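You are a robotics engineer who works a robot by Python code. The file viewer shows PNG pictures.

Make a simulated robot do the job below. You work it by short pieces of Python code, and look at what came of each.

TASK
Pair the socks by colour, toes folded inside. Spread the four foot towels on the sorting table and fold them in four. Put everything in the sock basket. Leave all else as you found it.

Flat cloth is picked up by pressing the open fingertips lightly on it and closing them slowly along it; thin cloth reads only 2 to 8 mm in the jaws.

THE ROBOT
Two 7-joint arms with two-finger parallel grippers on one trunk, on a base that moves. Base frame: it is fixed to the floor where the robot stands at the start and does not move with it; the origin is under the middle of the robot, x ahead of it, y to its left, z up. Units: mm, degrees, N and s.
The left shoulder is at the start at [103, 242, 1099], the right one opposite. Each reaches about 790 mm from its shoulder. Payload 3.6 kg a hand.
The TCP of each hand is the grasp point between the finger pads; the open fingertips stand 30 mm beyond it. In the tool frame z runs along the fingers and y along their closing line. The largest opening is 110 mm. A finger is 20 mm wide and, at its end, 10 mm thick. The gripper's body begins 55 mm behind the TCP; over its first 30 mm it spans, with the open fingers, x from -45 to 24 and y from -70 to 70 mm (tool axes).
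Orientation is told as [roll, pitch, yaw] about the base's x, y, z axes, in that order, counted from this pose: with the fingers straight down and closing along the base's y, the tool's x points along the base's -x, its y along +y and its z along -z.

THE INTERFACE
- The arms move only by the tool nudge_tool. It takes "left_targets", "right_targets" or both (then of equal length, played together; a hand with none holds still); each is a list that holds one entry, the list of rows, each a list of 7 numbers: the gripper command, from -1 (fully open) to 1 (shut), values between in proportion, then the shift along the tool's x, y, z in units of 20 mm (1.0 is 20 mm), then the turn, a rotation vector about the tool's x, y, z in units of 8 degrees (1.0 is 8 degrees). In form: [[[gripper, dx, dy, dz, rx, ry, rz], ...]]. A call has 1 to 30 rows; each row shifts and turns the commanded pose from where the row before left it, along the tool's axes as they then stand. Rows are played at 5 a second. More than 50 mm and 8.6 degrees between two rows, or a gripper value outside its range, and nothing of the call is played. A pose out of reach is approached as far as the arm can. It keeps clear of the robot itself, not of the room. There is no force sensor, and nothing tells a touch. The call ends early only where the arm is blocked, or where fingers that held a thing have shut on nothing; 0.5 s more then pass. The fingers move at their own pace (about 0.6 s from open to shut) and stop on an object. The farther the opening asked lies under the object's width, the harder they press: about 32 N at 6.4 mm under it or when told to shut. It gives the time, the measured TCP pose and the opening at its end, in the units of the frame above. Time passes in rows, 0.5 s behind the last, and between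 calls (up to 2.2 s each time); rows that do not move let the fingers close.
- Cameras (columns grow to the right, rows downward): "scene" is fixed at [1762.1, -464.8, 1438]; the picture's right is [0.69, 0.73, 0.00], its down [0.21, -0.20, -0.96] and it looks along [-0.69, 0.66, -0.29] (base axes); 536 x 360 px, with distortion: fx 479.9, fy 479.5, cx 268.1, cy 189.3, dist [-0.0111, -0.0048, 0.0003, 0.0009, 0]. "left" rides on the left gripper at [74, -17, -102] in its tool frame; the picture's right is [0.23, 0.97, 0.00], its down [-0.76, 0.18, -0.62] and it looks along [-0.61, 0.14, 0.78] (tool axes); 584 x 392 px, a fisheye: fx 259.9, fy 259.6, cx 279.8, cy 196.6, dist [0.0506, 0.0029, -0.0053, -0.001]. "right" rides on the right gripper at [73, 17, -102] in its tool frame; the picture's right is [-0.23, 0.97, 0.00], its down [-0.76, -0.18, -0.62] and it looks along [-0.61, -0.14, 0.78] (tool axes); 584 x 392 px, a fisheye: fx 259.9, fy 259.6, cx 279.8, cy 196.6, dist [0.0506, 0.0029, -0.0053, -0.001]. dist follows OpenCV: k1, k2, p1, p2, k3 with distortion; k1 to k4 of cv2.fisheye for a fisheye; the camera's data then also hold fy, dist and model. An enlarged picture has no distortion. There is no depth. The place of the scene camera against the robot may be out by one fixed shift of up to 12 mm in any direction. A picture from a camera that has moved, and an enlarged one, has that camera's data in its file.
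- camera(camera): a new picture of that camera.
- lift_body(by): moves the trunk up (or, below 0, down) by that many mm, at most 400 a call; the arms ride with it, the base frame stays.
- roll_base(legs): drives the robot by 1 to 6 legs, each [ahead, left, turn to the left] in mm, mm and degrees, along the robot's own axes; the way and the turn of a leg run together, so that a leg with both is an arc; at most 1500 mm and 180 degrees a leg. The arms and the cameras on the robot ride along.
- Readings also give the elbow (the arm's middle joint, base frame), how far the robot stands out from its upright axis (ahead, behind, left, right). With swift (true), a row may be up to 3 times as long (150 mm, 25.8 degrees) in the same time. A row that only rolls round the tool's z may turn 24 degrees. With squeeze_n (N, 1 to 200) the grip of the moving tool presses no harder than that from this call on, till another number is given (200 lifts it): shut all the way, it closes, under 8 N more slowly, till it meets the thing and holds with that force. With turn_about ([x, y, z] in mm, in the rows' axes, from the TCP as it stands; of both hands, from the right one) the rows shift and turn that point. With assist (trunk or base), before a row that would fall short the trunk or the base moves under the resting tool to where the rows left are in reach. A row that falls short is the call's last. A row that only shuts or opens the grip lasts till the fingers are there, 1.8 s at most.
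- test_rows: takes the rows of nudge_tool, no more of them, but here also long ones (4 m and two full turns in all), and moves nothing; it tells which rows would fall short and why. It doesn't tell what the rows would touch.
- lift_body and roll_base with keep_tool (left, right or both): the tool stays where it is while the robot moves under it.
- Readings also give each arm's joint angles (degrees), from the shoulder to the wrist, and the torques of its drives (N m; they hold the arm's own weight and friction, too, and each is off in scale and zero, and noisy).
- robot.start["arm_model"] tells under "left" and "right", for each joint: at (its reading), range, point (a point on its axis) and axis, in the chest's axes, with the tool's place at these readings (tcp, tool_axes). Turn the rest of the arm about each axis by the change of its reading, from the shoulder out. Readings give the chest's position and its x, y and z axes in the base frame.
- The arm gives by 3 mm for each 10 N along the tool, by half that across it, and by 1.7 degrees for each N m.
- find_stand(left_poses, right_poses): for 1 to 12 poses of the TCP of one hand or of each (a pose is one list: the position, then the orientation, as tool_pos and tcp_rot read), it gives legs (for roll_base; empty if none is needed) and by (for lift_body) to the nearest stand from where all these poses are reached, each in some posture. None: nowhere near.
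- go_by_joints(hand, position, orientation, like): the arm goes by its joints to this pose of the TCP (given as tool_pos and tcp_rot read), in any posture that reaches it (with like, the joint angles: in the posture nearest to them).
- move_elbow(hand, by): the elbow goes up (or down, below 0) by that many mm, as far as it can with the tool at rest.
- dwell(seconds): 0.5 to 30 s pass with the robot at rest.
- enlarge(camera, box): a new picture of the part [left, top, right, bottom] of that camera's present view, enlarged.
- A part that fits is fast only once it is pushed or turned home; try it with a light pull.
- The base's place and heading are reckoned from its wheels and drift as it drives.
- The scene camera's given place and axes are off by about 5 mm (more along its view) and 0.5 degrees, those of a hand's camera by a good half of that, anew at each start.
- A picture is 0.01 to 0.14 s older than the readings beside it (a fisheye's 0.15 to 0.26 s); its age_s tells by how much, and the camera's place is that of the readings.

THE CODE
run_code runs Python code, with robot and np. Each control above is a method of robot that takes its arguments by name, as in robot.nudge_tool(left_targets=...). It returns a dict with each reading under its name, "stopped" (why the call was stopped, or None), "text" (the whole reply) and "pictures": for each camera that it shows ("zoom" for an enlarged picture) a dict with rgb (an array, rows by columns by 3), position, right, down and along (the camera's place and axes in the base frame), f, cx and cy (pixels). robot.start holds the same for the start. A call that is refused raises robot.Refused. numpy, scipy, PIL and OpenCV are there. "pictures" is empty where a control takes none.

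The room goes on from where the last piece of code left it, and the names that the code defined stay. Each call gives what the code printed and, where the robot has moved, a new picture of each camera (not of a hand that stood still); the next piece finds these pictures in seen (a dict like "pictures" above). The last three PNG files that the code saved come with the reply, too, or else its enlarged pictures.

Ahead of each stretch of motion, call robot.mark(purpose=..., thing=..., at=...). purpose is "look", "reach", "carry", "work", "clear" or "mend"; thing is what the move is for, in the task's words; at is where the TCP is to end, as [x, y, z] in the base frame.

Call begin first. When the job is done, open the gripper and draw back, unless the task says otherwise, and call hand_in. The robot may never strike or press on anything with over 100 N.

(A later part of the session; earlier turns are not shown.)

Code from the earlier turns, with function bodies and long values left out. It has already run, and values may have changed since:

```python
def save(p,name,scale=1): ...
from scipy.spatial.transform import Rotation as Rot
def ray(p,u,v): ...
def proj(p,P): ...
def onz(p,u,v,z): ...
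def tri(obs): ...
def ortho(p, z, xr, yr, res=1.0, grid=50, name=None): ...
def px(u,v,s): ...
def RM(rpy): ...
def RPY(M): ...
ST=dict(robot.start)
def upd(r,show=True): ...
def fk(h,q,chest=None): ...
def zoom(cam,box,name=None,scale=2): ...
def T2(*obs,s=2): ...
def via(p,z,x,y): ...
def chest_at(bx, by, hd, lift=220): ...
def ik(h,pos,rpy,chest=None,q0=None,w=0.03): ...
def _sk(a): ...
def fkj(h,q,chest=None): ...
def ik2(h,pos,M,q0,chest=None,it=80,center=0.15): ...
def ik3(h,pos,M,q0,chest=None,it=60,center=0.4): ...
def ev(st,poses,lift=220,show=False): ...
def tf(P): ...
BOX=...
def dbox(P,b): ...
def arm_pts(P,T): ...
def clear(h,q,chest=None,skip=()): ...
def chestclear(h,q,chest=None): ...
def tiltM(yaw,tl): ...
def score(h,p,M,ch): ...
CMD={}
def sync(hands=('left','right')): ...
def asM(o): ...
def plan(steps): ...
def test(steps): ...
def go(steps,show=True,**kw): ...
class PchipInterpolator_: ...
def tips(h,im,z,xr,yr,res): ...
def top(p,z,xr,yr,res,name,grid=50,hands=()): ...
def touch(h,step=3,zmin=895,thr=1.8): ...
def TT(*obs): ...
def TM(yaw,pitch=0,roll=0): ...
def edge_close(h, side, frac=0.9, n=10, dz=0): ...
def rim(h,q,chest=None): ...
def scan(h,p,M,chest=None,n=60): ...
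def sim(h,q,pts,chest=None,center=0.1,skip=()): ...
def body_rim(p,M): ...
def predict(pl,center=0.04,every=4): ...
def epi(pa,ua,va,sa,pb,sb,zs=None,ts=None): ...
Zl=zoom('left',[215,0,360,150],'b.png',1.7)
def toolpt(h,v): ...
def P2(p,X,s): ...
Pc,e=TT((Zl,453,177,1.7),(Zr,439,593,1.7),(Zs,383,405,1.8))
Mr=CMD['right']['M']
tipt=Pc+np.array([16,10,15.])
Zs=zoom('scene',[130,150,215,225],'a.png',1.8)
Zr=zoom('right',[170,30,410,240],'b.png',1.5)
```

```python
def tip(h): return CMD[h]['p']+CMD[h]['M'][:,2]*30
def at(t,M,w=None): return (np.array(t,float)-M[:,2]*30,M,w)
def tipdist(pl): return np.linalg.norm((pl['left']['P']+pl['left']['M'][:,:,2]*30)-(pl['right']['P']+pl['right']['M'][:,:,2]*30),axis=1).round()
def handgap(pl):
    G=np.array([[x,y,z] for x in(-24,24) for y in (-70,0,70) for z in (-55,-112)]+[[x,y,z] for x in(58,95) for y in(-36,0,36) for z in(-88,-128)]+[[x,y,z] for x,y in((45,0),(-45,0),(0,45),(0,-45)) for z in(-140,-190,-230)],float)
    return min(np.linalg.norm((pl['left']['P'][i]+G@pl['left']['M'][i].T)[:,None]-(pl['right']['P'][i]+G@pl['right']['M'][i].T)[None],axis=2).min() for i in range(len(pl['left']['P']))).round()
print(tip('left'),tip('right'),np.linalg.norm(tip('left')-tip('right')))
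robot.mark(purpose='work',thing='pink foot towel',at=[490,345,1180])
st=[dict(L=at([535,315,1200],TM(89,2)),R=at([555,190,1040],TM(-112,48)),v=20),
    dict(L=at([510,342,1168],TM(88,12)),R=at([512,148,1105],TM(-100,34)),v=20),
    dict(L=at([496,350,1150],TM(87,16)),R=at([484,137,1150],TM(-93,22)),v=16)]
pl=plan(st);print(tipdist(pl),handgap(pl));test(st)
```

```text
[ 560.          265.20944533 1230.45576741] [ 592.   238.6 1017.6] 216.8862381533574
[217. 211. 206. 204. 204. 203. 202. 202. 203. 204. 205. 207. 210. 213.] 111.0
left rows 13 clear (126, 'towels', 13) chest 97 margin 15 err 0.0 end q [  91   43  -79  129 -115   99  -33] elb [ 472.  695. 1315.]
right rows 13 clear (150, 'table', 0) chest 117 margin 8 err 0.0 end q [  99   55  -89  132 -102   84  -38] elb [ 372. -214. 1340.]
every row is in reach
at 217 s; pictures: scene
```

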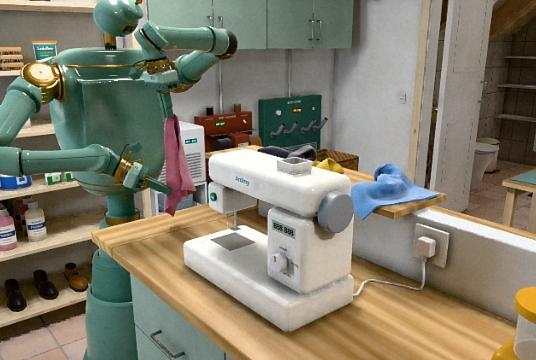

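```python
r=go(st)
Zs=zoom('scene',[100,90,250,250],'a.png',1.8)
Wl=zoom('left',[130,0,430,230],'b.png',1.5)
```

```text
t 220.7 stopped: None
  left [497.4, 357.6, 1179.8] [0.2, 16.0, 87.3] w 2.8 elb [474.1, 693.0, 1307.0] q [89, 42, -76, 129, -116, 102, -34]
  right [482.7, 126.2, 1177.7] [0.0, 22.0, -92.9] w 3.0 elb [372.0, -213.8, 1342.0] q [100, 55, -90, 133, -102, 83, -38]
  off left [ 1.  -0.7  1. ] ang 0.3 tq [8.49, 1.01, 4.82, -1.13, 0.03, 0.26, -0.11] clear (127.0459063700307, 'towels')
  off right [-0.7  0.4 -0.1] ang 0.1 tq [9.61, 0.37, 4.98, -1.19, -0.24, 0.14, 0.05] clear (271.9463235466778, 'head')
at 221 s; pictures: scene, right, left, a.png, b.png
```

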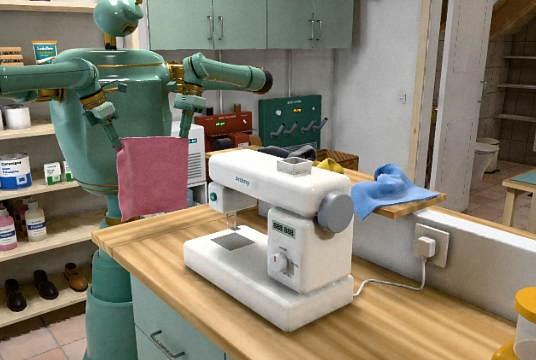

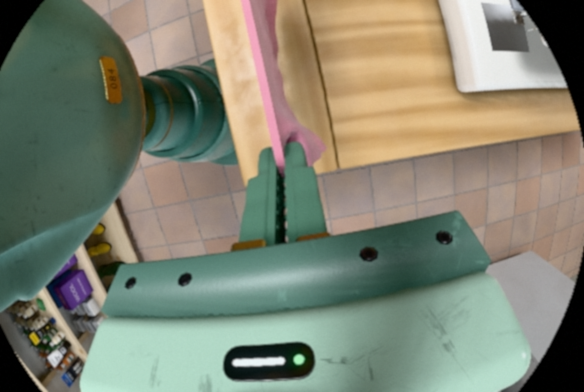

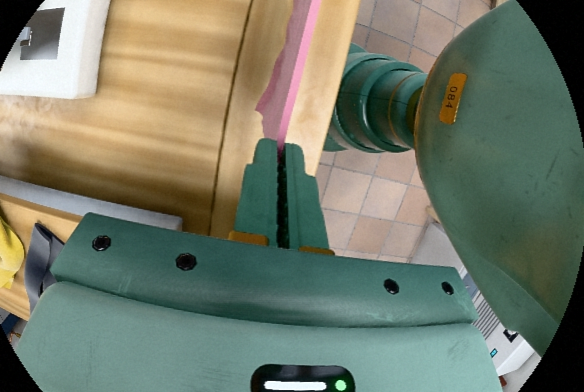

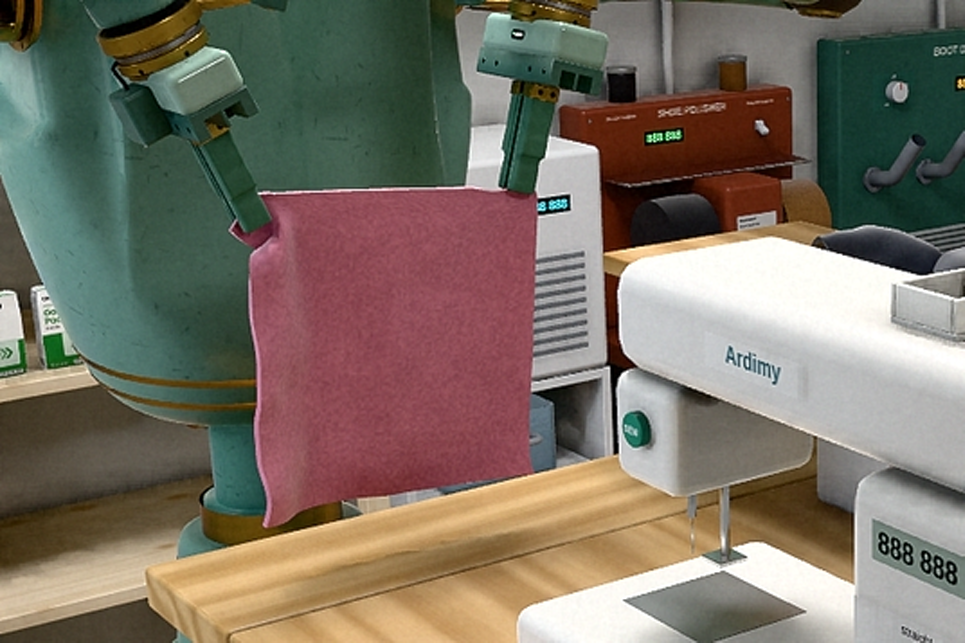

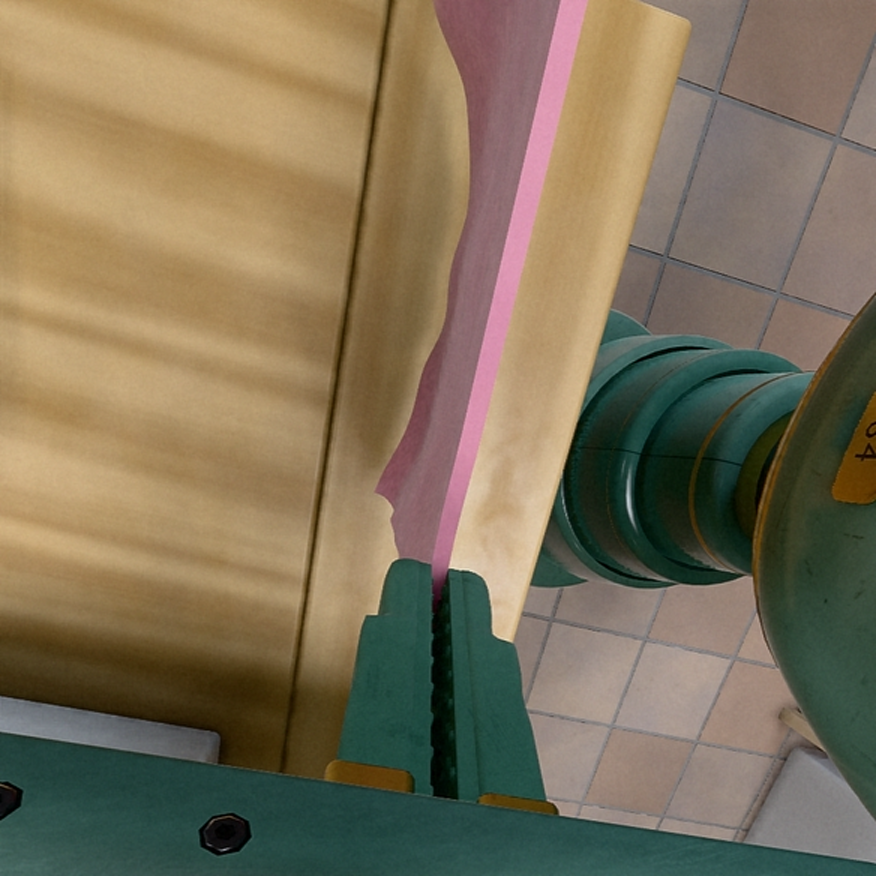

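```python
ux=np.array([np.cos(np.radians(-3.3)),np.sin(np.radians(-3.3)),0]);uy=np.array([-ux[1],ux[0],0])
def pair(x,y,z,d,pl_=16,pr=22,rl=0,wl=None,wr=None,**k):
    c=np.array([x,y,z],float)
    return dict(L=at(c+uy*d/2,TM(86.7,pl_,rl),wl),R=at(c-uy*d/2,TM(-93.3,pr,-rl),wr),**k)
print(TM(86.7,16,10)[:,2].round(2),TM(-93.3,22,-10)[:,2].round(2))
st=[pair(462,246,1118,213,v=14),pair(480,245,1088,213,v=14),pair(580,239,990,213,v=20),pair(668,234,903,213,v=18),pair(684,233,886,213,v=10)]
pl=plan(st);print(tipdist(pl),handgap(pl));test(st)
```

```text
[-0.19 -0.26 -0.95] [-0.15  0.38 -0.91]
[213. 213. 213. 213. 213. 213. 213. 213. 213. 213. 213. 213. 213. 213.
 213. 213. 213. 213. 213. 213. 213. 213. 213. 213. 213. 213.] 110.0
left rows 25 clear (-39, 'towels', 25) chest 72 margin 8 err 0.0 end q [  68   20  -88   63 -116   74  -70] elb [ 491.  586. 1188.]
right rows 25 clear (72, 'mach', 25) chest 93 margin 5 err 0.0 end q [ 71  27 -96  65 -98  63 -76] elb [ 448.  -95. 1206.]
every row is in reach
at 222 s; pictures: scene
```

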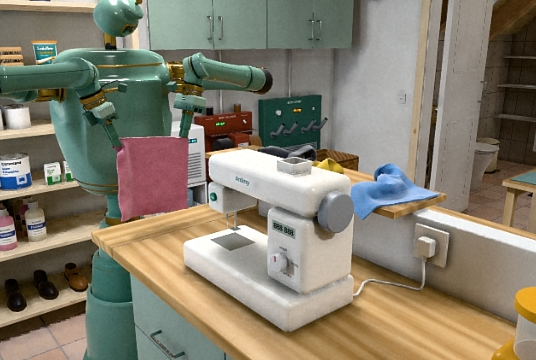

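```python
BOX['towels']=([240,425,1070],[830,645,1135]);BOX['shelf']=([0,420,1050],[830,645,1072])
def elbowq(h,q,dz):
    q=np.array(q,float);P,T,A=fkj(h,q);p0=P[7].copy();z0=P[3][2]
    for _ in range(200):
        P,T2,A=fkj(h,q)
        if abs(P[3][2]-z0-dz)<3: break
        J=np.vstack([np.cross(A,P[7]-P[:7]).T,A.T*200]);n=np.linalg.svd(J)[2][-1]
        ge=np.r_[np.cross(A[:3],P[3]-P[:3])[:,2],0,0,0,0]@n
        q=ik3(h,p0,T,q+n*np.sign(ge)*np.sign(z0+dz-P[3][2])*1.0,it=4,center=0)[0]
    return q
def whatif(st,**qs):
    old={h:ST[h+'_joint angles'] for h in qs}
    for h,q in qs.items(): ST[h+'_joint angles']=q
    predict(plan(st),center=0.02)
    for h,q in old.items(): ST[h+'_joint angles']=q
st=[pair(464,230,1118,213,8,v=14),pair(482,228,1088,213,6,v=14),pair(580,222,990,213,4,v=20),pair(668,217,903,213,3,v=18),pair(684,216,886,213,3,v=10)]
pl=plan(st);print(handgap(pl))
for dz in (80,130,160):
    q=elbowq('left',ST['left_joint angles'],dz);print(dz,q.round());whatif(st,left=q)
```

```text
83.0
80 [ 110.   43.  -99.  129. -100.   81.  -28.]
left rows 24 clear (17, 'towels', 24) chest 64 margin 12 err 0.0 end q [  80    9 -112   57 -105   71  -60] elb [ 516.  524. 1237.]
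right rows 24 clear (76, 'table', 24) chest 104 margin 5 err 0.0 end q [ 72  29 -97  65 -97  64 -78] elb [ 444. -104. 1209.]
130 [ 123.   40. -113.  129.  -90.   68.  -27.]
left rows 24 clear (25, 'towels', 24) chest 64 margin 12 err 0.0 end q [  84    7 -122   57  -94   65  -59] elb [ 520.  514. 1254.]
right rows 24 clear (76, 'table', 24) chest 104 margin 5 err 0.0 end q [ 72  29 -97  65 -97  64 -78] elb [ 444. -104. 1209.]
160 [ 130.   37. -121.  129.  -83.   60.  -27.]
left rows 24 clear (30, 'towels', 24) chest 64 margin 12 err 0.0 end q [  86    5 -127   57  -88   62  -59] elb [ 522.  508. 1263.]
right rows 24 clear (76, 'table', 24) chest 104 margin 5 err 0.0 end q [ 72  29 -97  65 -97  64 -78] elb [ 444. -104. 1209.]
at 222 s; pictures: none, as the robot has not moved
```

```python
r=upd(robot.move_elbow(hand='left',by=150))
test(st)
r=go(st[:3]);
print(clear('left',ST['left_joint angles']))
whatif(st[3:],left=ST['left_joint angles'])
Zs=zoom('scene',[80,120,260,270],'a.png',1.8)
```

```text
t 223.3 stopped: None
  left [496.8, 356.7, 1179.4] [0.0, 16.3, 86.9] w 2.8 elb [445.9, 680.0, 1453.0] q [127, 38, -118, 129, -86, 63, -27]
  right [482.1, 125.6, 1177.8] [0.1, 22.0, -92.8] w 3.0 elb [371.1, -214.1, 1343.1] q [100, 55, -90, 133, -102, 83, -38]
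left rows 24 clear (25, 'towels', 24) chest 65 margin 13 err 0.0 end q [  84    7 -122   57  -94   65  -59] elb [ 519.  513. 1254.]
right rows 24 clear (76, 'table', 24) chest 104 margin 6 err 0.0 end q [ 71  29 -97  64 -97  64 -79] elb [ 443. -103. 1209.]
every row is in reach
t 226.7 stopped: None
  left [586.2, 330.3, 1020.1] [0.3, 4.3, 86.8] w 2.8 elb [517.1, 571.1, 1375.1] q [108, 17, -129, 101, -95, 58, -30]
  right [572.7, 106.4, 1018.4] [0.1, 22.2, -92.7] w 3.0 elb [398.1, -188.1, 1267.9] q [82, 48, -98, 108, -109, 68, -52]
  off left [-0.1 -0.1  0.2] ang 0.4 tq [11.33, 0.84, 3.43, -1.32, -0.16, 0.3, -0.05] clear (94.40098853500663, 'shelf')
  off right [-0.5  1.9  0.6] ang 0.6 tq [11.89, 2.97, 5.72, 0.58, -0.26, -0.03, 0.09] clear (180.52400758377848, 'table')
(94.40098853500663, 'shelf')
left rows 10 clear (29, 'towels', 10) chest 134 margin 18 err 0.0 end q [  86    6 -126   57  -89   63  -59] elb [ 521.  509. 1262.]
right rows 10 clear (76, 'table', 10) chest 178 margin 37 err 0.0 end q [ 71  29 -96  65 -97  64 -78] elb [ 443. -104. 1208.]
at 227 s; pictures: scene, right, left, a.png
```

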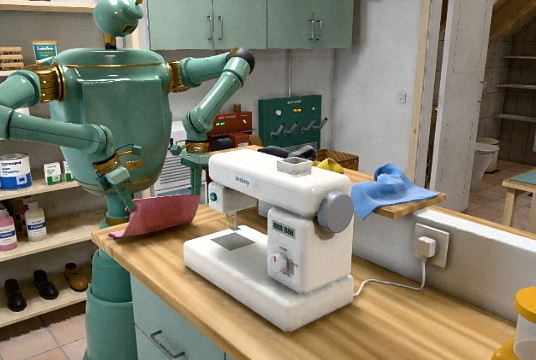

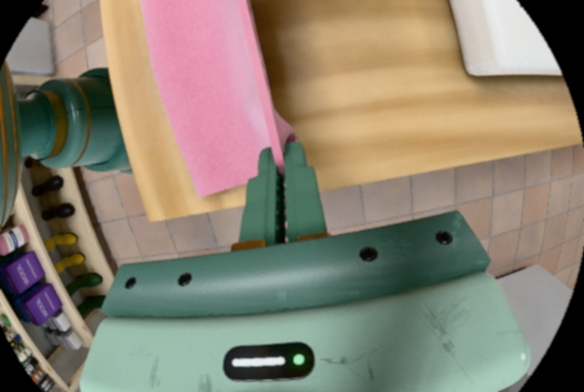

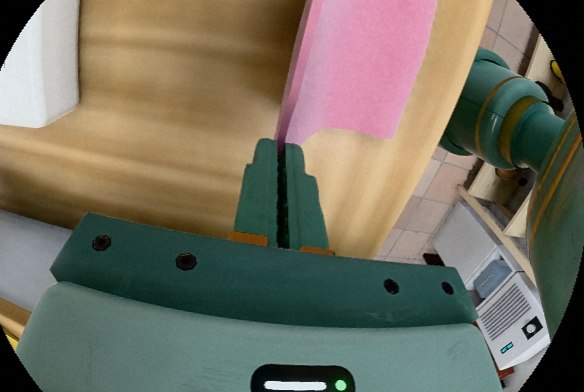

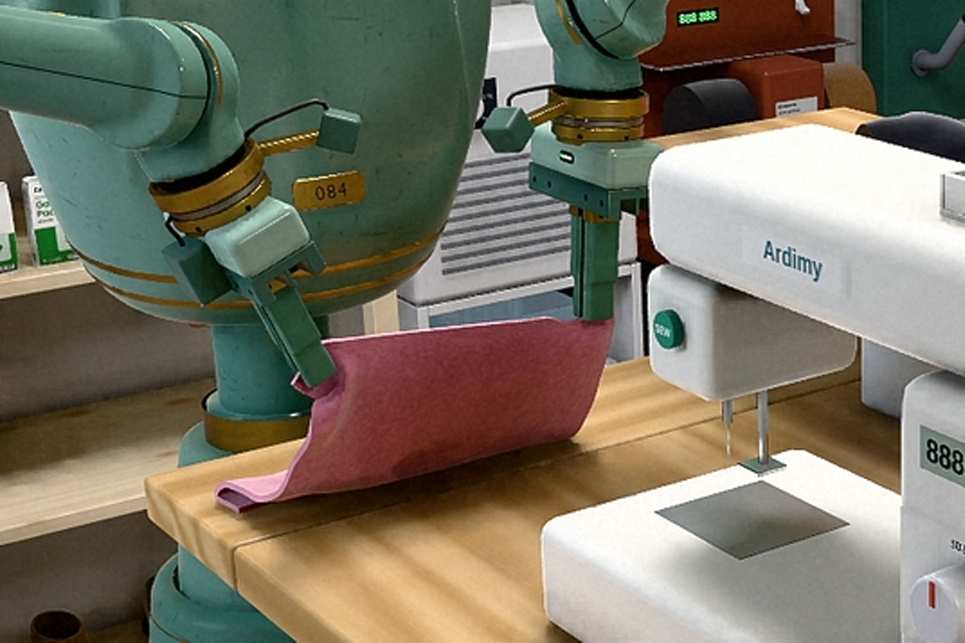

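```python
Zs2=zoom('scene',[110,205,200,250],'a.png',2)
Wl=zoom('left',[260,0,470,170],'b.png',1.5)
Wr=zoom('right',[110,0,330,220],'c.png',1.5)
print(onz(seen['right'],198,197,884).round(),onz(seen['left'],392,138,882).round(),onz(seen['left'],435,10,882).round())
print(onz(Zs,*px(216-34,490+13,1.8),890).round(),onz(Zs,*px(242-34,510+13,1.8),880).round())
```

```text
[461.  85. 884.] [461. 335. 882.] [459. 197. 882.]
[480.  70. 890.] [502.  77. 880.]
at 227 s; pictures: a.png, b.png, c.png
```

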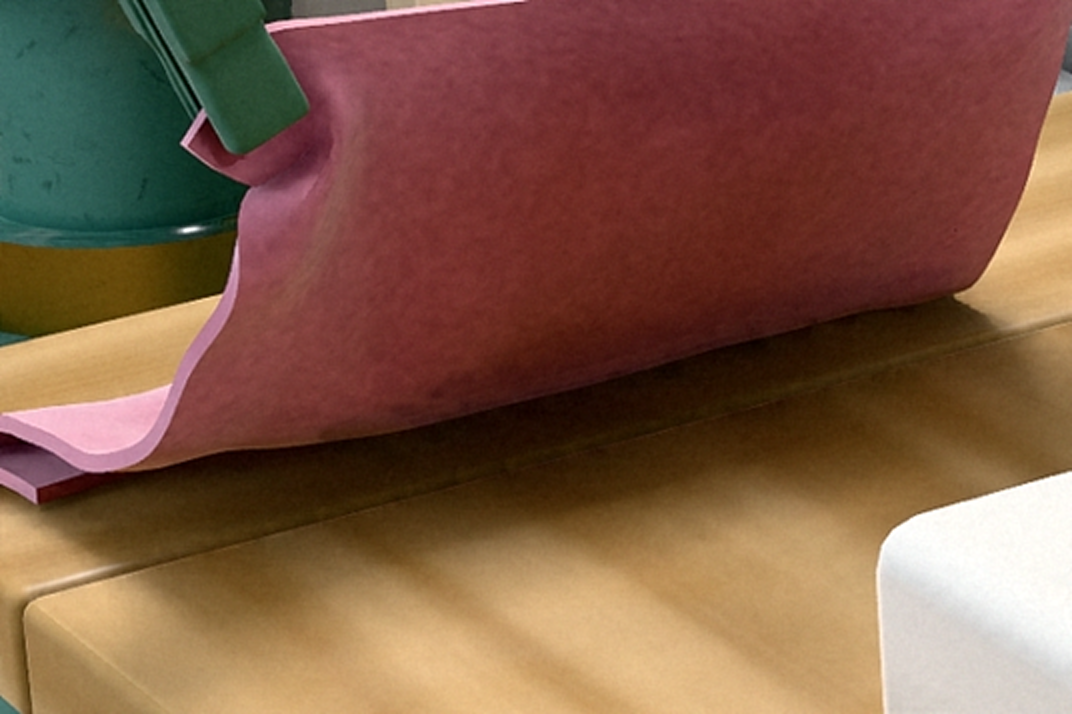

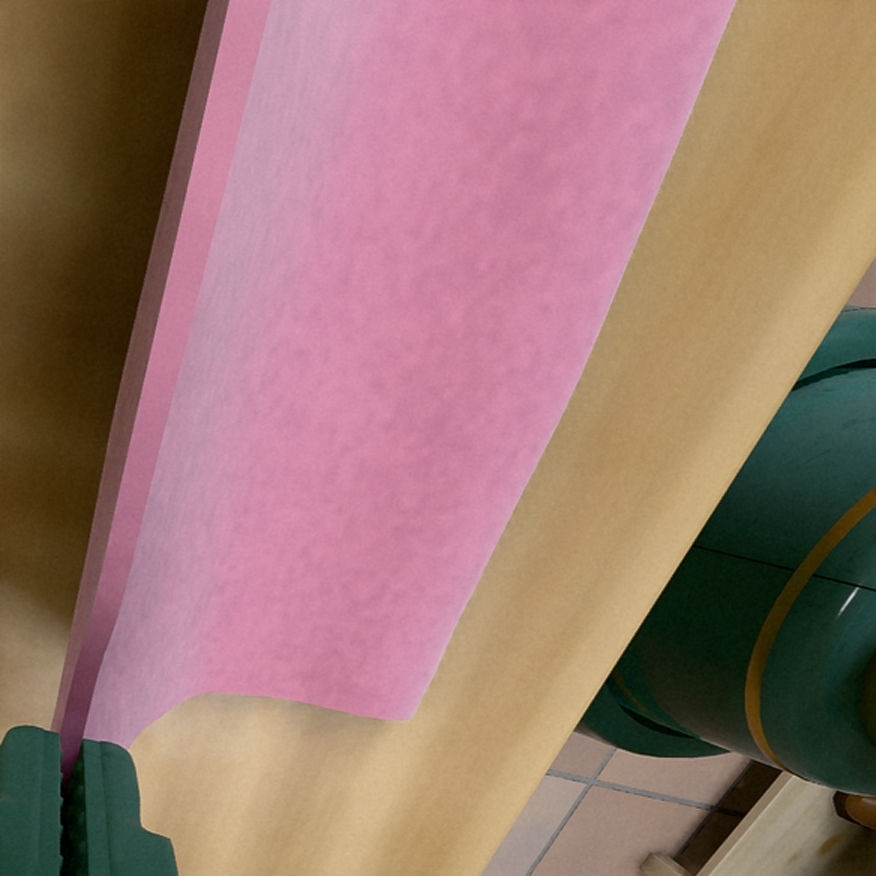

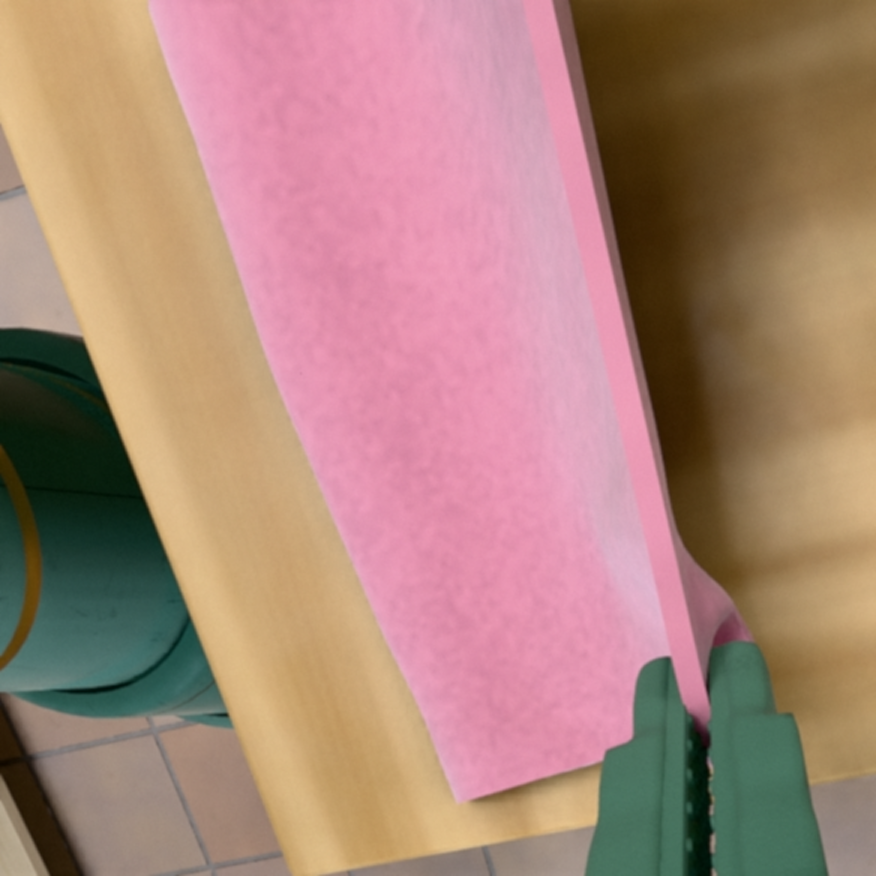

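```python
robot.mark(purpose='mend',thing='pink foot towel',at=[700,325,916])
st1=[pair(500,232,1090,213,6,v=22),pair(432,238,1136,213,8,rl=-8,v=16)]
st2=[pair(478,235,1110,213,7,rl=-5,v=14),pair(530,232,1064,213,5,v=17),pair(606,227,984,213,4,v=20),pair(682,223,903,213,3,v=18),pair(698,222,886,213,3,v=10)]
test(st1+st2)
r=go(st1)
Zs=zoom('scene',[80,120,260,270],'a.png',1.8)
```

```text
left rows 37 clear (20, 'towels', 37) chest 20 margin 1 err 0.0 end q [  83    6 -119   52  -95   68  -64] elb [ 518.  511. 1246.]
right rows 37 clear (73, 'mach', 37) chest 78 margin 0 err 25.9 end q [  74   25 -102   59  -90   62  -81] elb [ 456.  -86. 1217.]
right hand would fall short: row 5, 6 (row 5: joint 4 at its end (1 is at the shoulder); short by 15.0 mm and 1.0 degrees; another posture of the arm reaches the last pose; with assist the robot looks for a place from which the rows are in reach)
t 229.3 stopped: None
  left [452.2, 345.7, 1156.3] [-4.9, 7.2, 86.9] w 2.8 elb [459.0, 623.9, 1481.9] q [130, 27, -119, 138, -98, 63, -4]
  right [446.1, 118.7, 1148.7] [4.5, 21.9, -93.0] w 3.0 elb [350.0, -228.9, 1328.0] q [96, 60, -92, 144, -113, 79, -28]
  off left [18.  -3.  -9.1] ang 3.2 tq [8.14, 0.14, 3.35, -1.57, 0.08, 0.49, -0.09] clear (164.39938245019258, 'shelf')
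  off right [ 25.   -2.1 -14.8] ang 3.6 tq [8.13, 0.98, 4.89, -1.11, -0.15, 0.0, 0.03] clear (307.98088413032724, 'table')
at 229 s; pictures: scene, right, left, a.png
```

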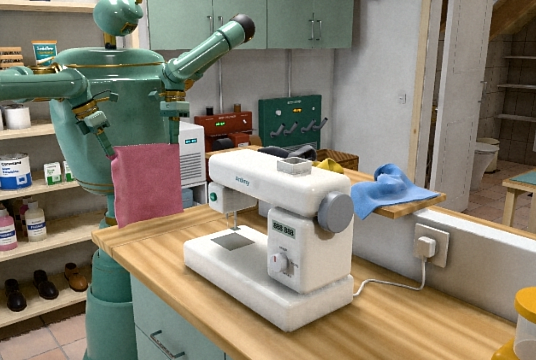

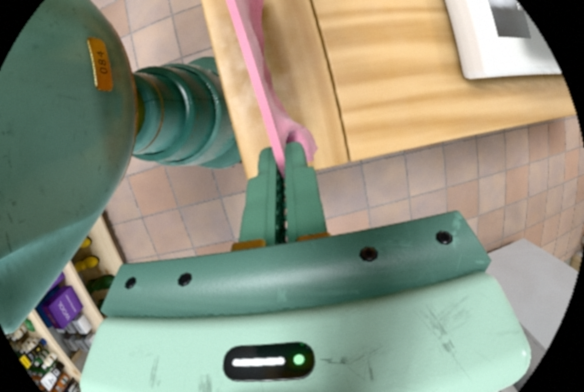

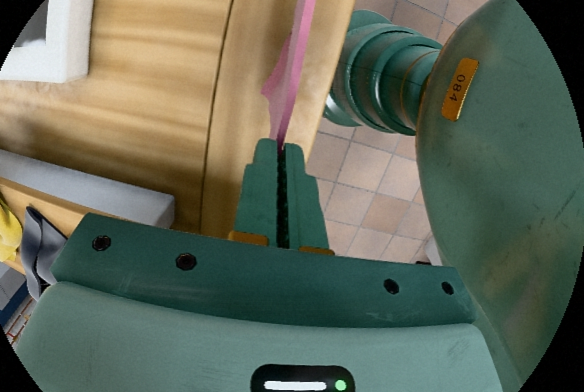

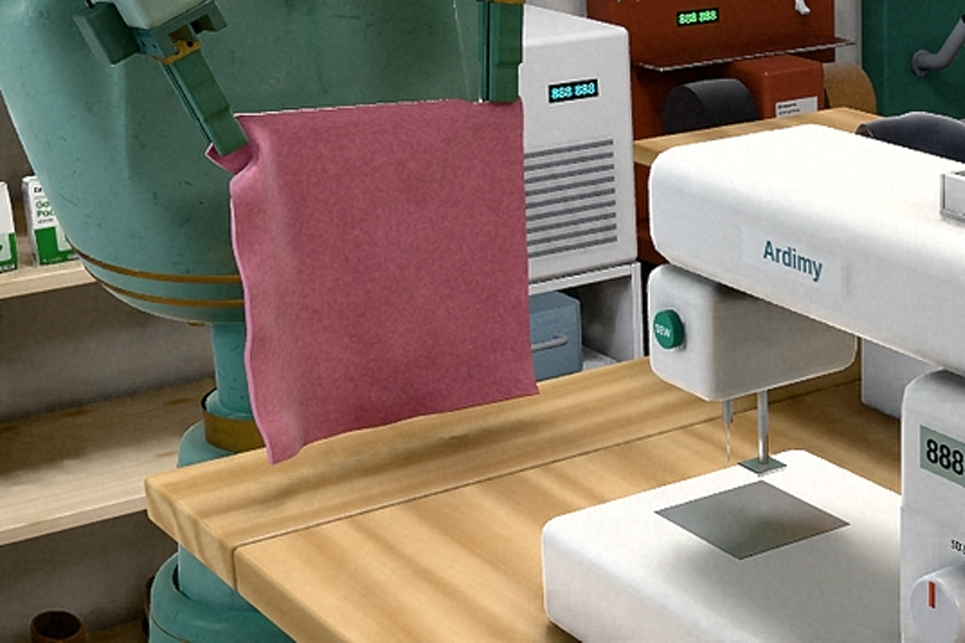

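```python
sync()
def scfix(p):
    q=dict(p);q['position']=p['position']-9*p['right']*1.0+3.5*p['down'];return q
def onx(p,u,v,x):
    d=ray(p,u,v);return p['position']+d*(x-p['position'][0])/d[0]
Zf=scfix(Zs)
for h in('left','right'): print(h,tip(h).round(),P2(Zf,tip(h),1.8))
print([onx(Zf,*px(u,v,1.8),470).round() for u,v in((273,463),(538,393),(400,428))])
print(TT((Zf,538,393,1.8),(seen['left'],262,92,1)),TT((Zf,273,463,1.8),(seen['right'],313,162,1)))
_go=go
def go(steps,show=True,**kw):
    pl=plan(steps);n=len(next(iter(pl.values()))['rows']);k=int(np.ceil(n/30));cuts=np.linspace(0,n,k+1).round().astype(int)
    for a,b in zip(cuts[:-1],cuts[1:]):
        r=robot.nudge_tool(**{h+'_targets':[o['rows'][a:b]] for h,o in pl.items()},**kw);upd(r,False)
        for h,o in pl.items(): CMD[h]=dict(p=o['P'][b],M=o['M'][b],w=o['w'][b])
        off=max(np.linalg.norm(np.array(ST[h+'_tool_pos'])-CMD[h]['p']) for h in pl)
        if r['stopped'] or off>9:
            sync(list(pl));print(r['text']);raise RuntimeError('call ended short: %s, off %.0f'%(r['stopped'],off))
    if show:
        for h in pl: print('t',ST['time_s'],h,ST[h+'_tool_pos'],ST[h+'_tcp_rot'],'w',ST[h+'_width'],'off',(np.array(ST[h+'_tool_pos'])-CMD[h]['p']).round(1),'q',np.round(ST[h+'_joint angles']).astype(int).tolist(),'elb',np.round(ST[h+'_elbow']),'clear',[round(c) if i==0 else c for i,c in enumerate(clear(h,ST[h+'_joint angles']))])
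    return r
_test=test
def test(steps):
    pl=plan(steps);predict(pl,center=0.02)
    kw={}
    for h,o in pl.items():
        k=int(np.ceil(len(o['rows'])/30));idx=list(range(0,len(o['P']),k))
        if idx[-1]!=len(o['P'])-1: idx.append(len(o['P'])-1)
        kw[h+'_targets']=[[[o['rows'][b-1][0]]+(o['M'][a].T@(o['P'][b]-o['P'][a])/20).tolist()+(np.degrees(Rot.from_matrix(o['M'][a].T@o['M'][b]).as_rotvec())/8).tolist() for a,b in zip(idx[:-1],idx[1:])]]
    t=robot.test_rows(**kw)['text'];print(t);return t.strip()=='every row is in reach'
```

```text
left [ 455.  342. 1127.] [496.  97.]
right [ 449.  130. 1121.] [224. 147.]
[array([470., 133., 895.]), array([470., 354., 893.]), array([470., 234., 895.])]
(array([491.8, 341.1, 902.1]), [0.6, 0.6]) (array([489.6, 101.8, 909.9]), [19.7, 19.7])
at 229 s; pictures: none, as the robot has not moved
```

```python
robot.mark(purpose='work',thing='pink foot towel',at=[466,340,916])
st=[pair(580,228,1140,213,6,v=26),pair(705,221,1130,213,6,v=22),pair(690,222,1106,213,6,n=3),pair(645,225,1066,213,5,v=17),pair(565,229,988,213,4,v=20),pair(478,234,903,213,3,v=18),pair(460,235,886,213,3,v=10)]
if test(st):
    r=go(st[:2]);r=go(st[2:])
Zs=zoom('scene',[80,150,260,280],'a.png',1.8)
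```

```text
left rows 35 clear (47, 'head', 15) chest 41 margin 6 err 0.0 end q [  92   16 -133  115 -130   58    3] elb [ 521.  569. 1291.]
right rows 35 clear (76, 'table', 35) chest 85 margin 0 err 0.0 end q [  65   52 -105  120 -135   55  -30] elb [ 358. -201. 1210.]
every row is in reach
t 232.6 left [710.5, 330.6, 1161.0] [-0.2, 6.5, 86.5] w 2.8 off [-0.8  0.1  1.2] q [115, 13, -122, 70, -78, 82, -69] elb [ 509.  549. 1417.] clear [55, 'head']
t 232.6 right [698.3, 104.4, 1157.9] [0.0, 21.9, -93.2] w 3.0 off [0.1 0.9 0.1] q [98, 34, -94, 76, -95, 89, -76] elb [ 452. -126. 1337.] clear [118, 'head']
t 237.7 left [468.1, 343.0, 918.6] [-0.5, 3.2, 86.5] w 3.0 off [1.9 0.1 2.6] q [92, 16, -133, 116, -131, 58, 3] elb [ 521.  570. 1294.] clear [62, 'shelf']
t 237.7 right [454.7, 119.1, 915.5] [-0.1, 22.4, -93.2] w 3.0 off [1.5 1.6 1.7] q [65, 52, -105, 120, -134, 55, -30] elb [ 359. -200. 1211.] clear [77, 'table']
at 238 s; pictures: scene, right, left, a.png
```

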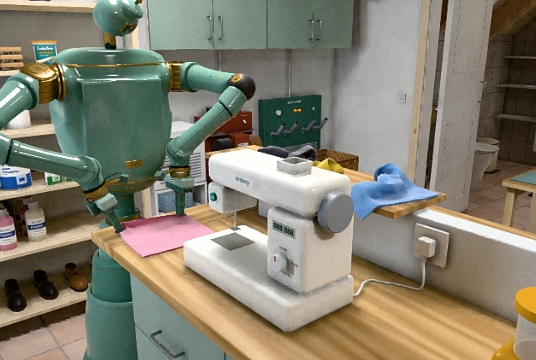

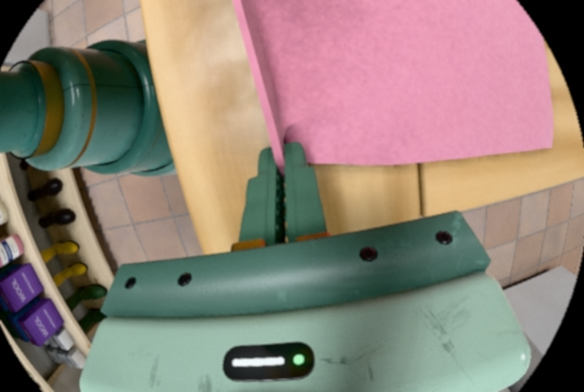

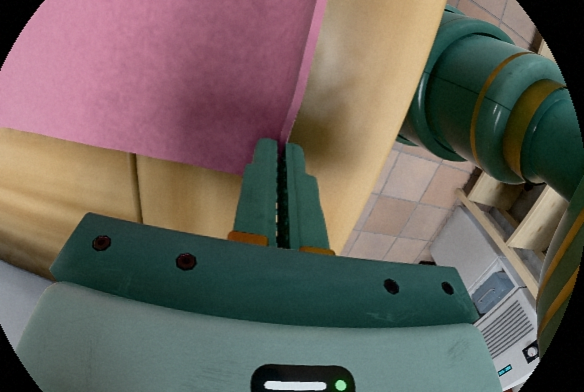

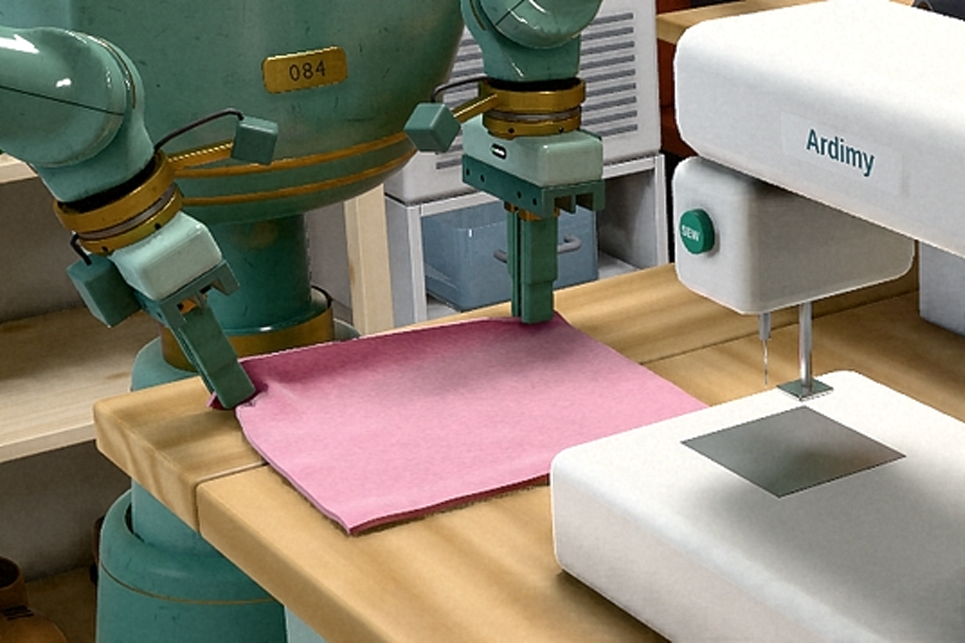

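```python
robot.mark(purpose='clear',thing='pink foot towel',at=[570,340,1050])
r=go([pair(446,236,888,213,3,wl=40,wr=40,n=4),pair(452,236,930,213,3,v=16),pair(570,230,1030,225,3,pr=15,v=30)])
def pic(cam): return robot.camera(camera=cam)['pictures'][cam]
Wl=zoom('left',[380,150,584,392]);Wr=zoom('right',[480,120,584,380])
top(Wl,880,(400,760),(50,420),0.4,'a.png',20)
top(Wr,880,(400,760),(50,420),0.4,'b.png',20)
Zs=zoom('scene',[80,180,240,280],'c.png',1.8)
```

```text
t 240.9 left [576.9, 345.5, 1061.2] [-0.2, 3.1, 86.6] w 40.0 off [0.3 1.6 1.2] q [110, 23, -123, 107, -99, 67, -31] elb [ 507.  601. 1389.] clear [85, 'towels']
t 240.9 right [563.4, 109.8, 1059.2] [0.1, 15.2, -93.2] w 40.2 off [ 0.3 -0.1  0.2] q [88, 46, -98, 112, -113, 78, -47] elb [ 409. -181. 1295.] clear [192, 'head']
at 241 s; pictures: scene, right, left, a.png, b.png, c.png
```

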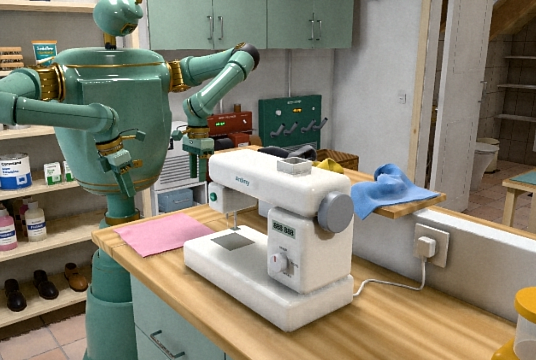

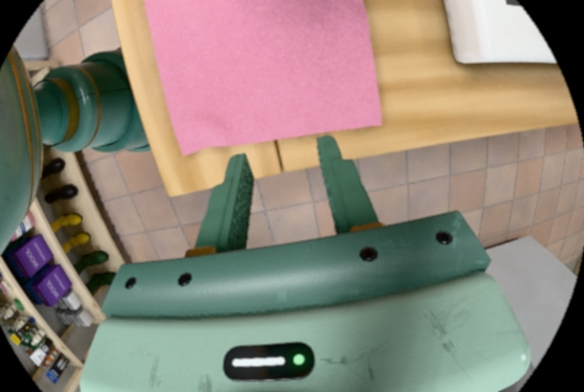

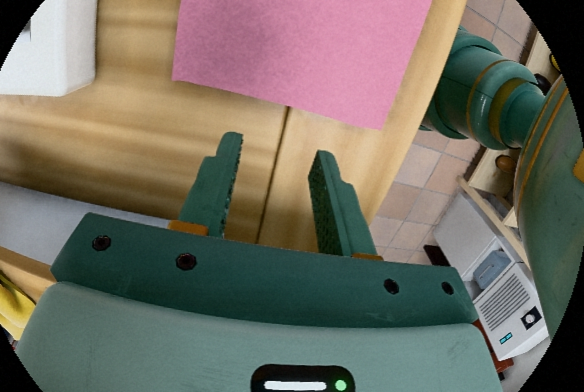

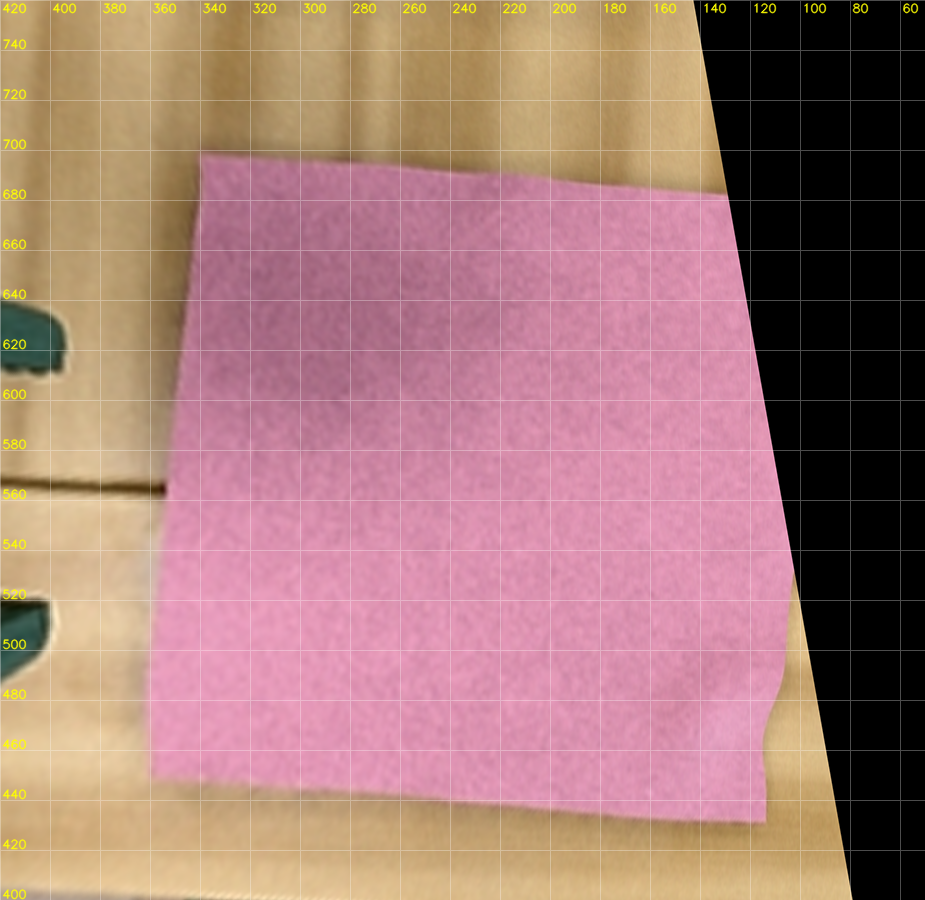

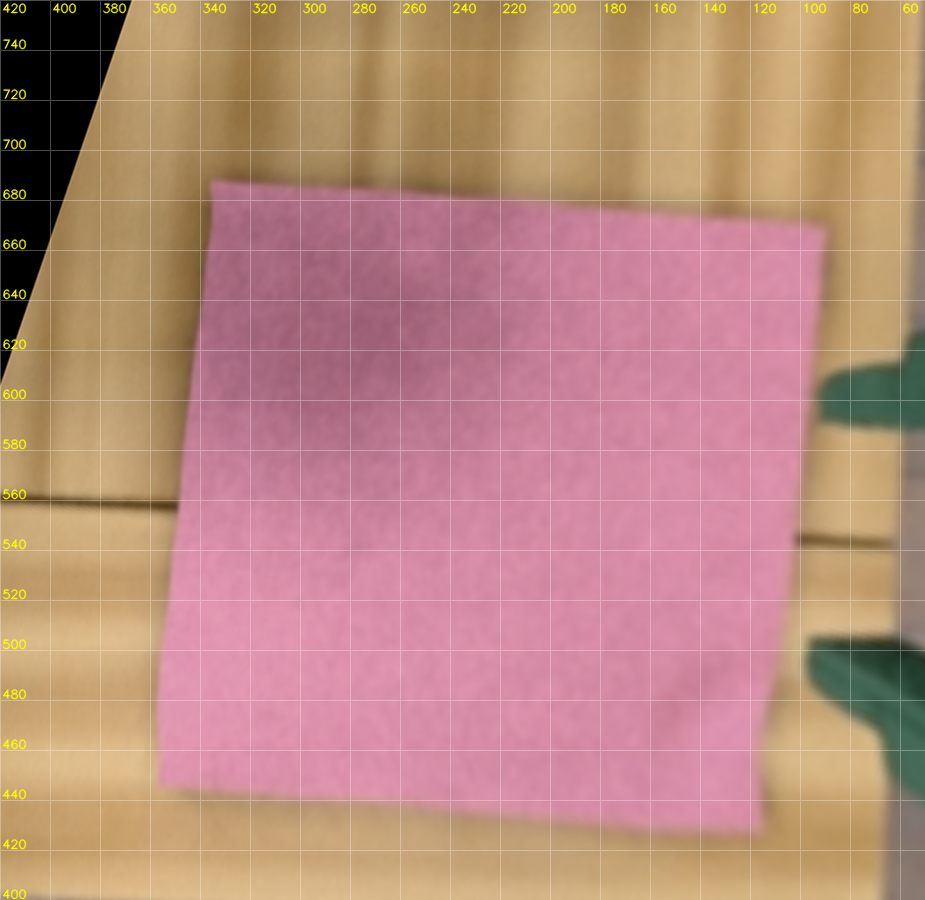

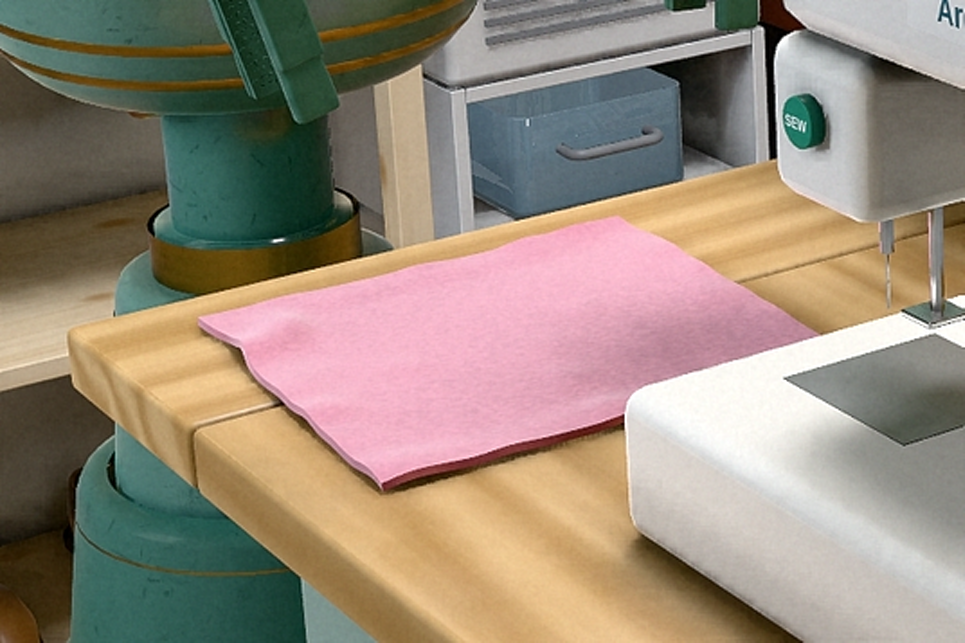

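```python
def two(l,r_,z,pl_=3,pr=8,rl=0,wl=None,wr=None,yaw=-4,dzl=1,**k):
    return dict(L=at([l[0],l[1],z+dzl],TM(90+yaw,pl_,rl),wl),R=at([r_[0],r_[1],z],TM(-90+yaw,pr,-rl),wr),**k)
robot.mark(purpose='reach',thing='far corners of the pink foot towel',at=[686,322,909])
l=(686,322);rr=(661,109)
st=[two((670,325),(648,110),950,rl=3,wl=38,wr=38,v=28),two(l,rr,897,rl=3,v=18)]
print(handgap(plan(st)))
if test(st+[two(l,rr,878,rl=3)]): r=go(st)
top(pic('left'),881,(630,750),(270,390),0.15,'a.png',10,('left',));top(pic('right'),881,(600,720),(50,170),0.15,'b.png',10,('right',));
```

```text
49.0
left rows 10 clear (24, 'towels', 10) chest 129 margin 24 err 0.0 end q [  83    5 -122   52  -91   68  -66] elb [ 517.  503. 1246.]
right rows 10 clear (73, 'mach', 10) chest 169 margin 32 err 0.0 end q [  75   24 -102   66 -110   73  -68] elb [ 459.  -77. 1219.]
every row is in reach
t 243.2 left [688.8, 325.7, 928.8] [2.8, 3.0, 86.1] w 40.0 off [1.1 2.2 0.9] q [86, 6, -123, 56, -90, 68, -64] elb [ 521.  512. 1264.] clear [31, 'towels']
t 243.2 right [662.3, 105.3, 926.5] [-3.1, 8.0, -94.1] w 40.2 off [ 0.   0.6 -0.2] q [77, 25, -103, 69, -110, 74, -66] elb [ 461.  -84. 1231.] clear [81, 'mach']
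at 243 s; pictures: scene, right, left, a.png, b.png
```

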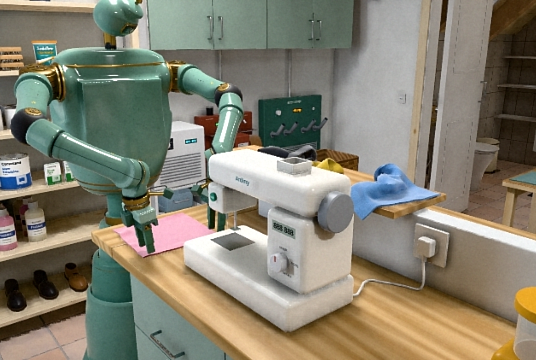

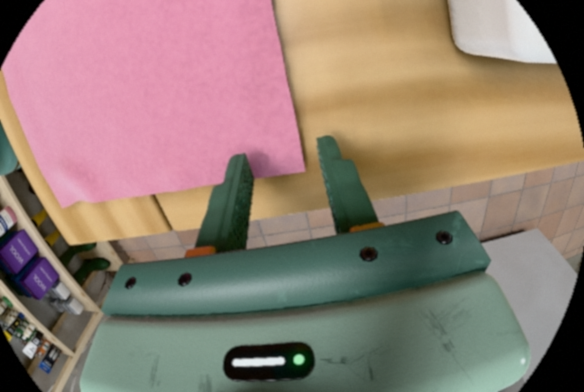

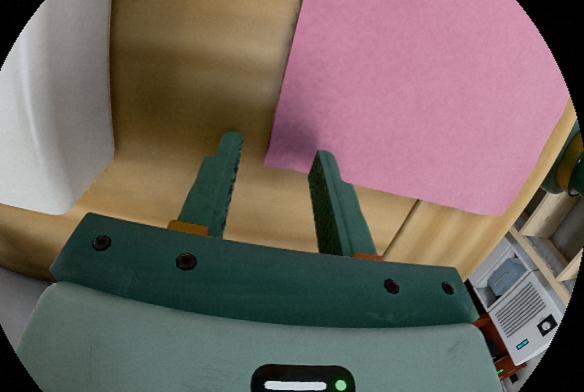

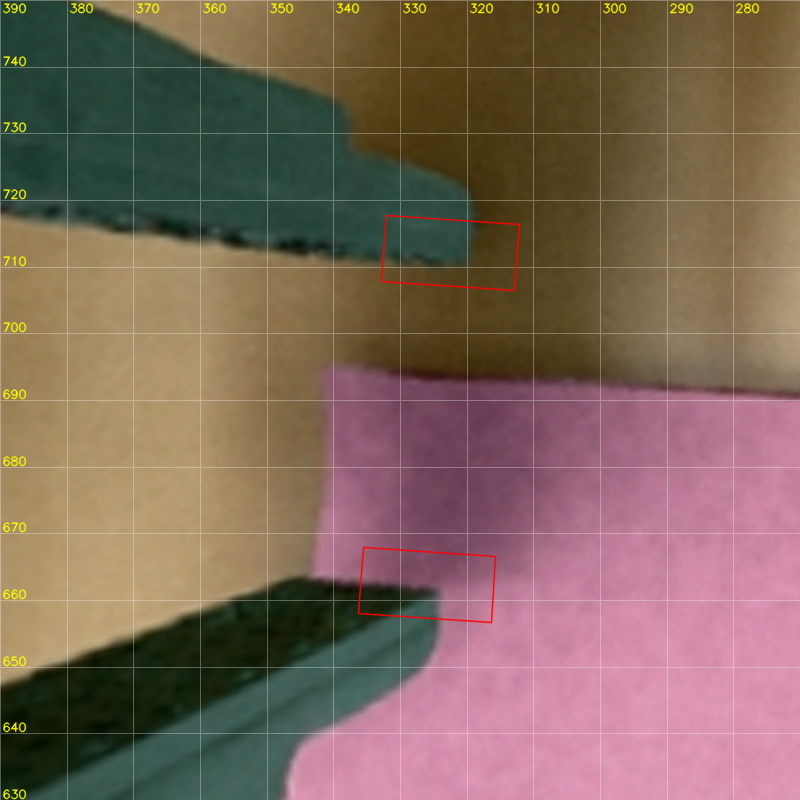

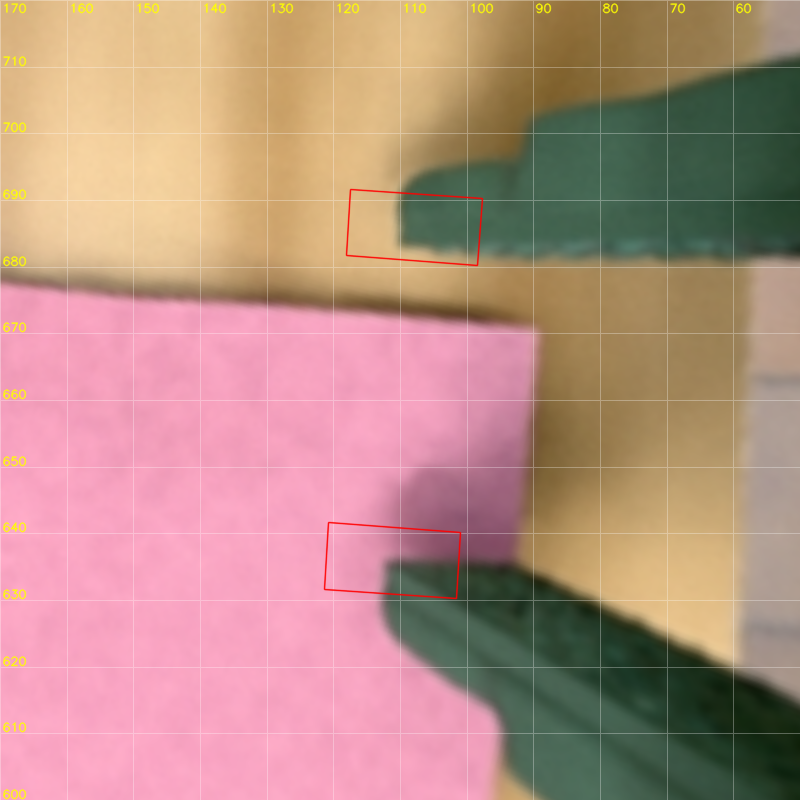

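```python
l=(685,321);rr=(663,109)
r=go([two(l,rr,878.5,rl=3,wl=40,wr=40,n=3)])
r=go([dict(L=edge_close('left',-1,0.85),R=edge_close('right',1,0.85),n=8)])
zoom('left',[190,70,400,240],'a.png',1.3);zoom('right',[190,70,400,240],'b.png',1.3);Zs=zoom('scene',[100,190,230,270],'c.png',1.8)
```

```text
t 244.2 left [687.9, 324.3, 911.9] [2.8, 3.0, 86.1] w 40.0 off [1.2 1.8 2.5] q [84, 5, -123, 53, -90, 67, -65] elb [ 518.  505. 1251.] clear [27, 'towels']
t 244.2 right [664.2, 104.4, 909.4] [-3.1, 8.1, -94.1] w 40.2 off [-0.1 -0.3  1.2] q [75, 23, -103, 65, -109, 73, -68] elb [ 461.  -76. 1221.] clear [73, 'mach']
t 246.1 left [672.0, 324.7, 912.8] [2.4, 2.7, 86.0] w 4.6 off [2.3 1.  3.4] q [85, 7, -124, 60, -92, 65, -58] elb [ 521.  517. 1259.] clear [26, 'towels']
t 246.1 right [647.7, 107.1, 910.3] [-3.0, 8.1, -94.1] w 4.6 off [0.4 1.3 2.1] q [75, 26, -103, 72, -111, 72, -64] elb [ 456.  -89. 1223.] clear [78, 'table']
at 246 s; pictures: scene, right, left, a.png, b.png, c.png
```

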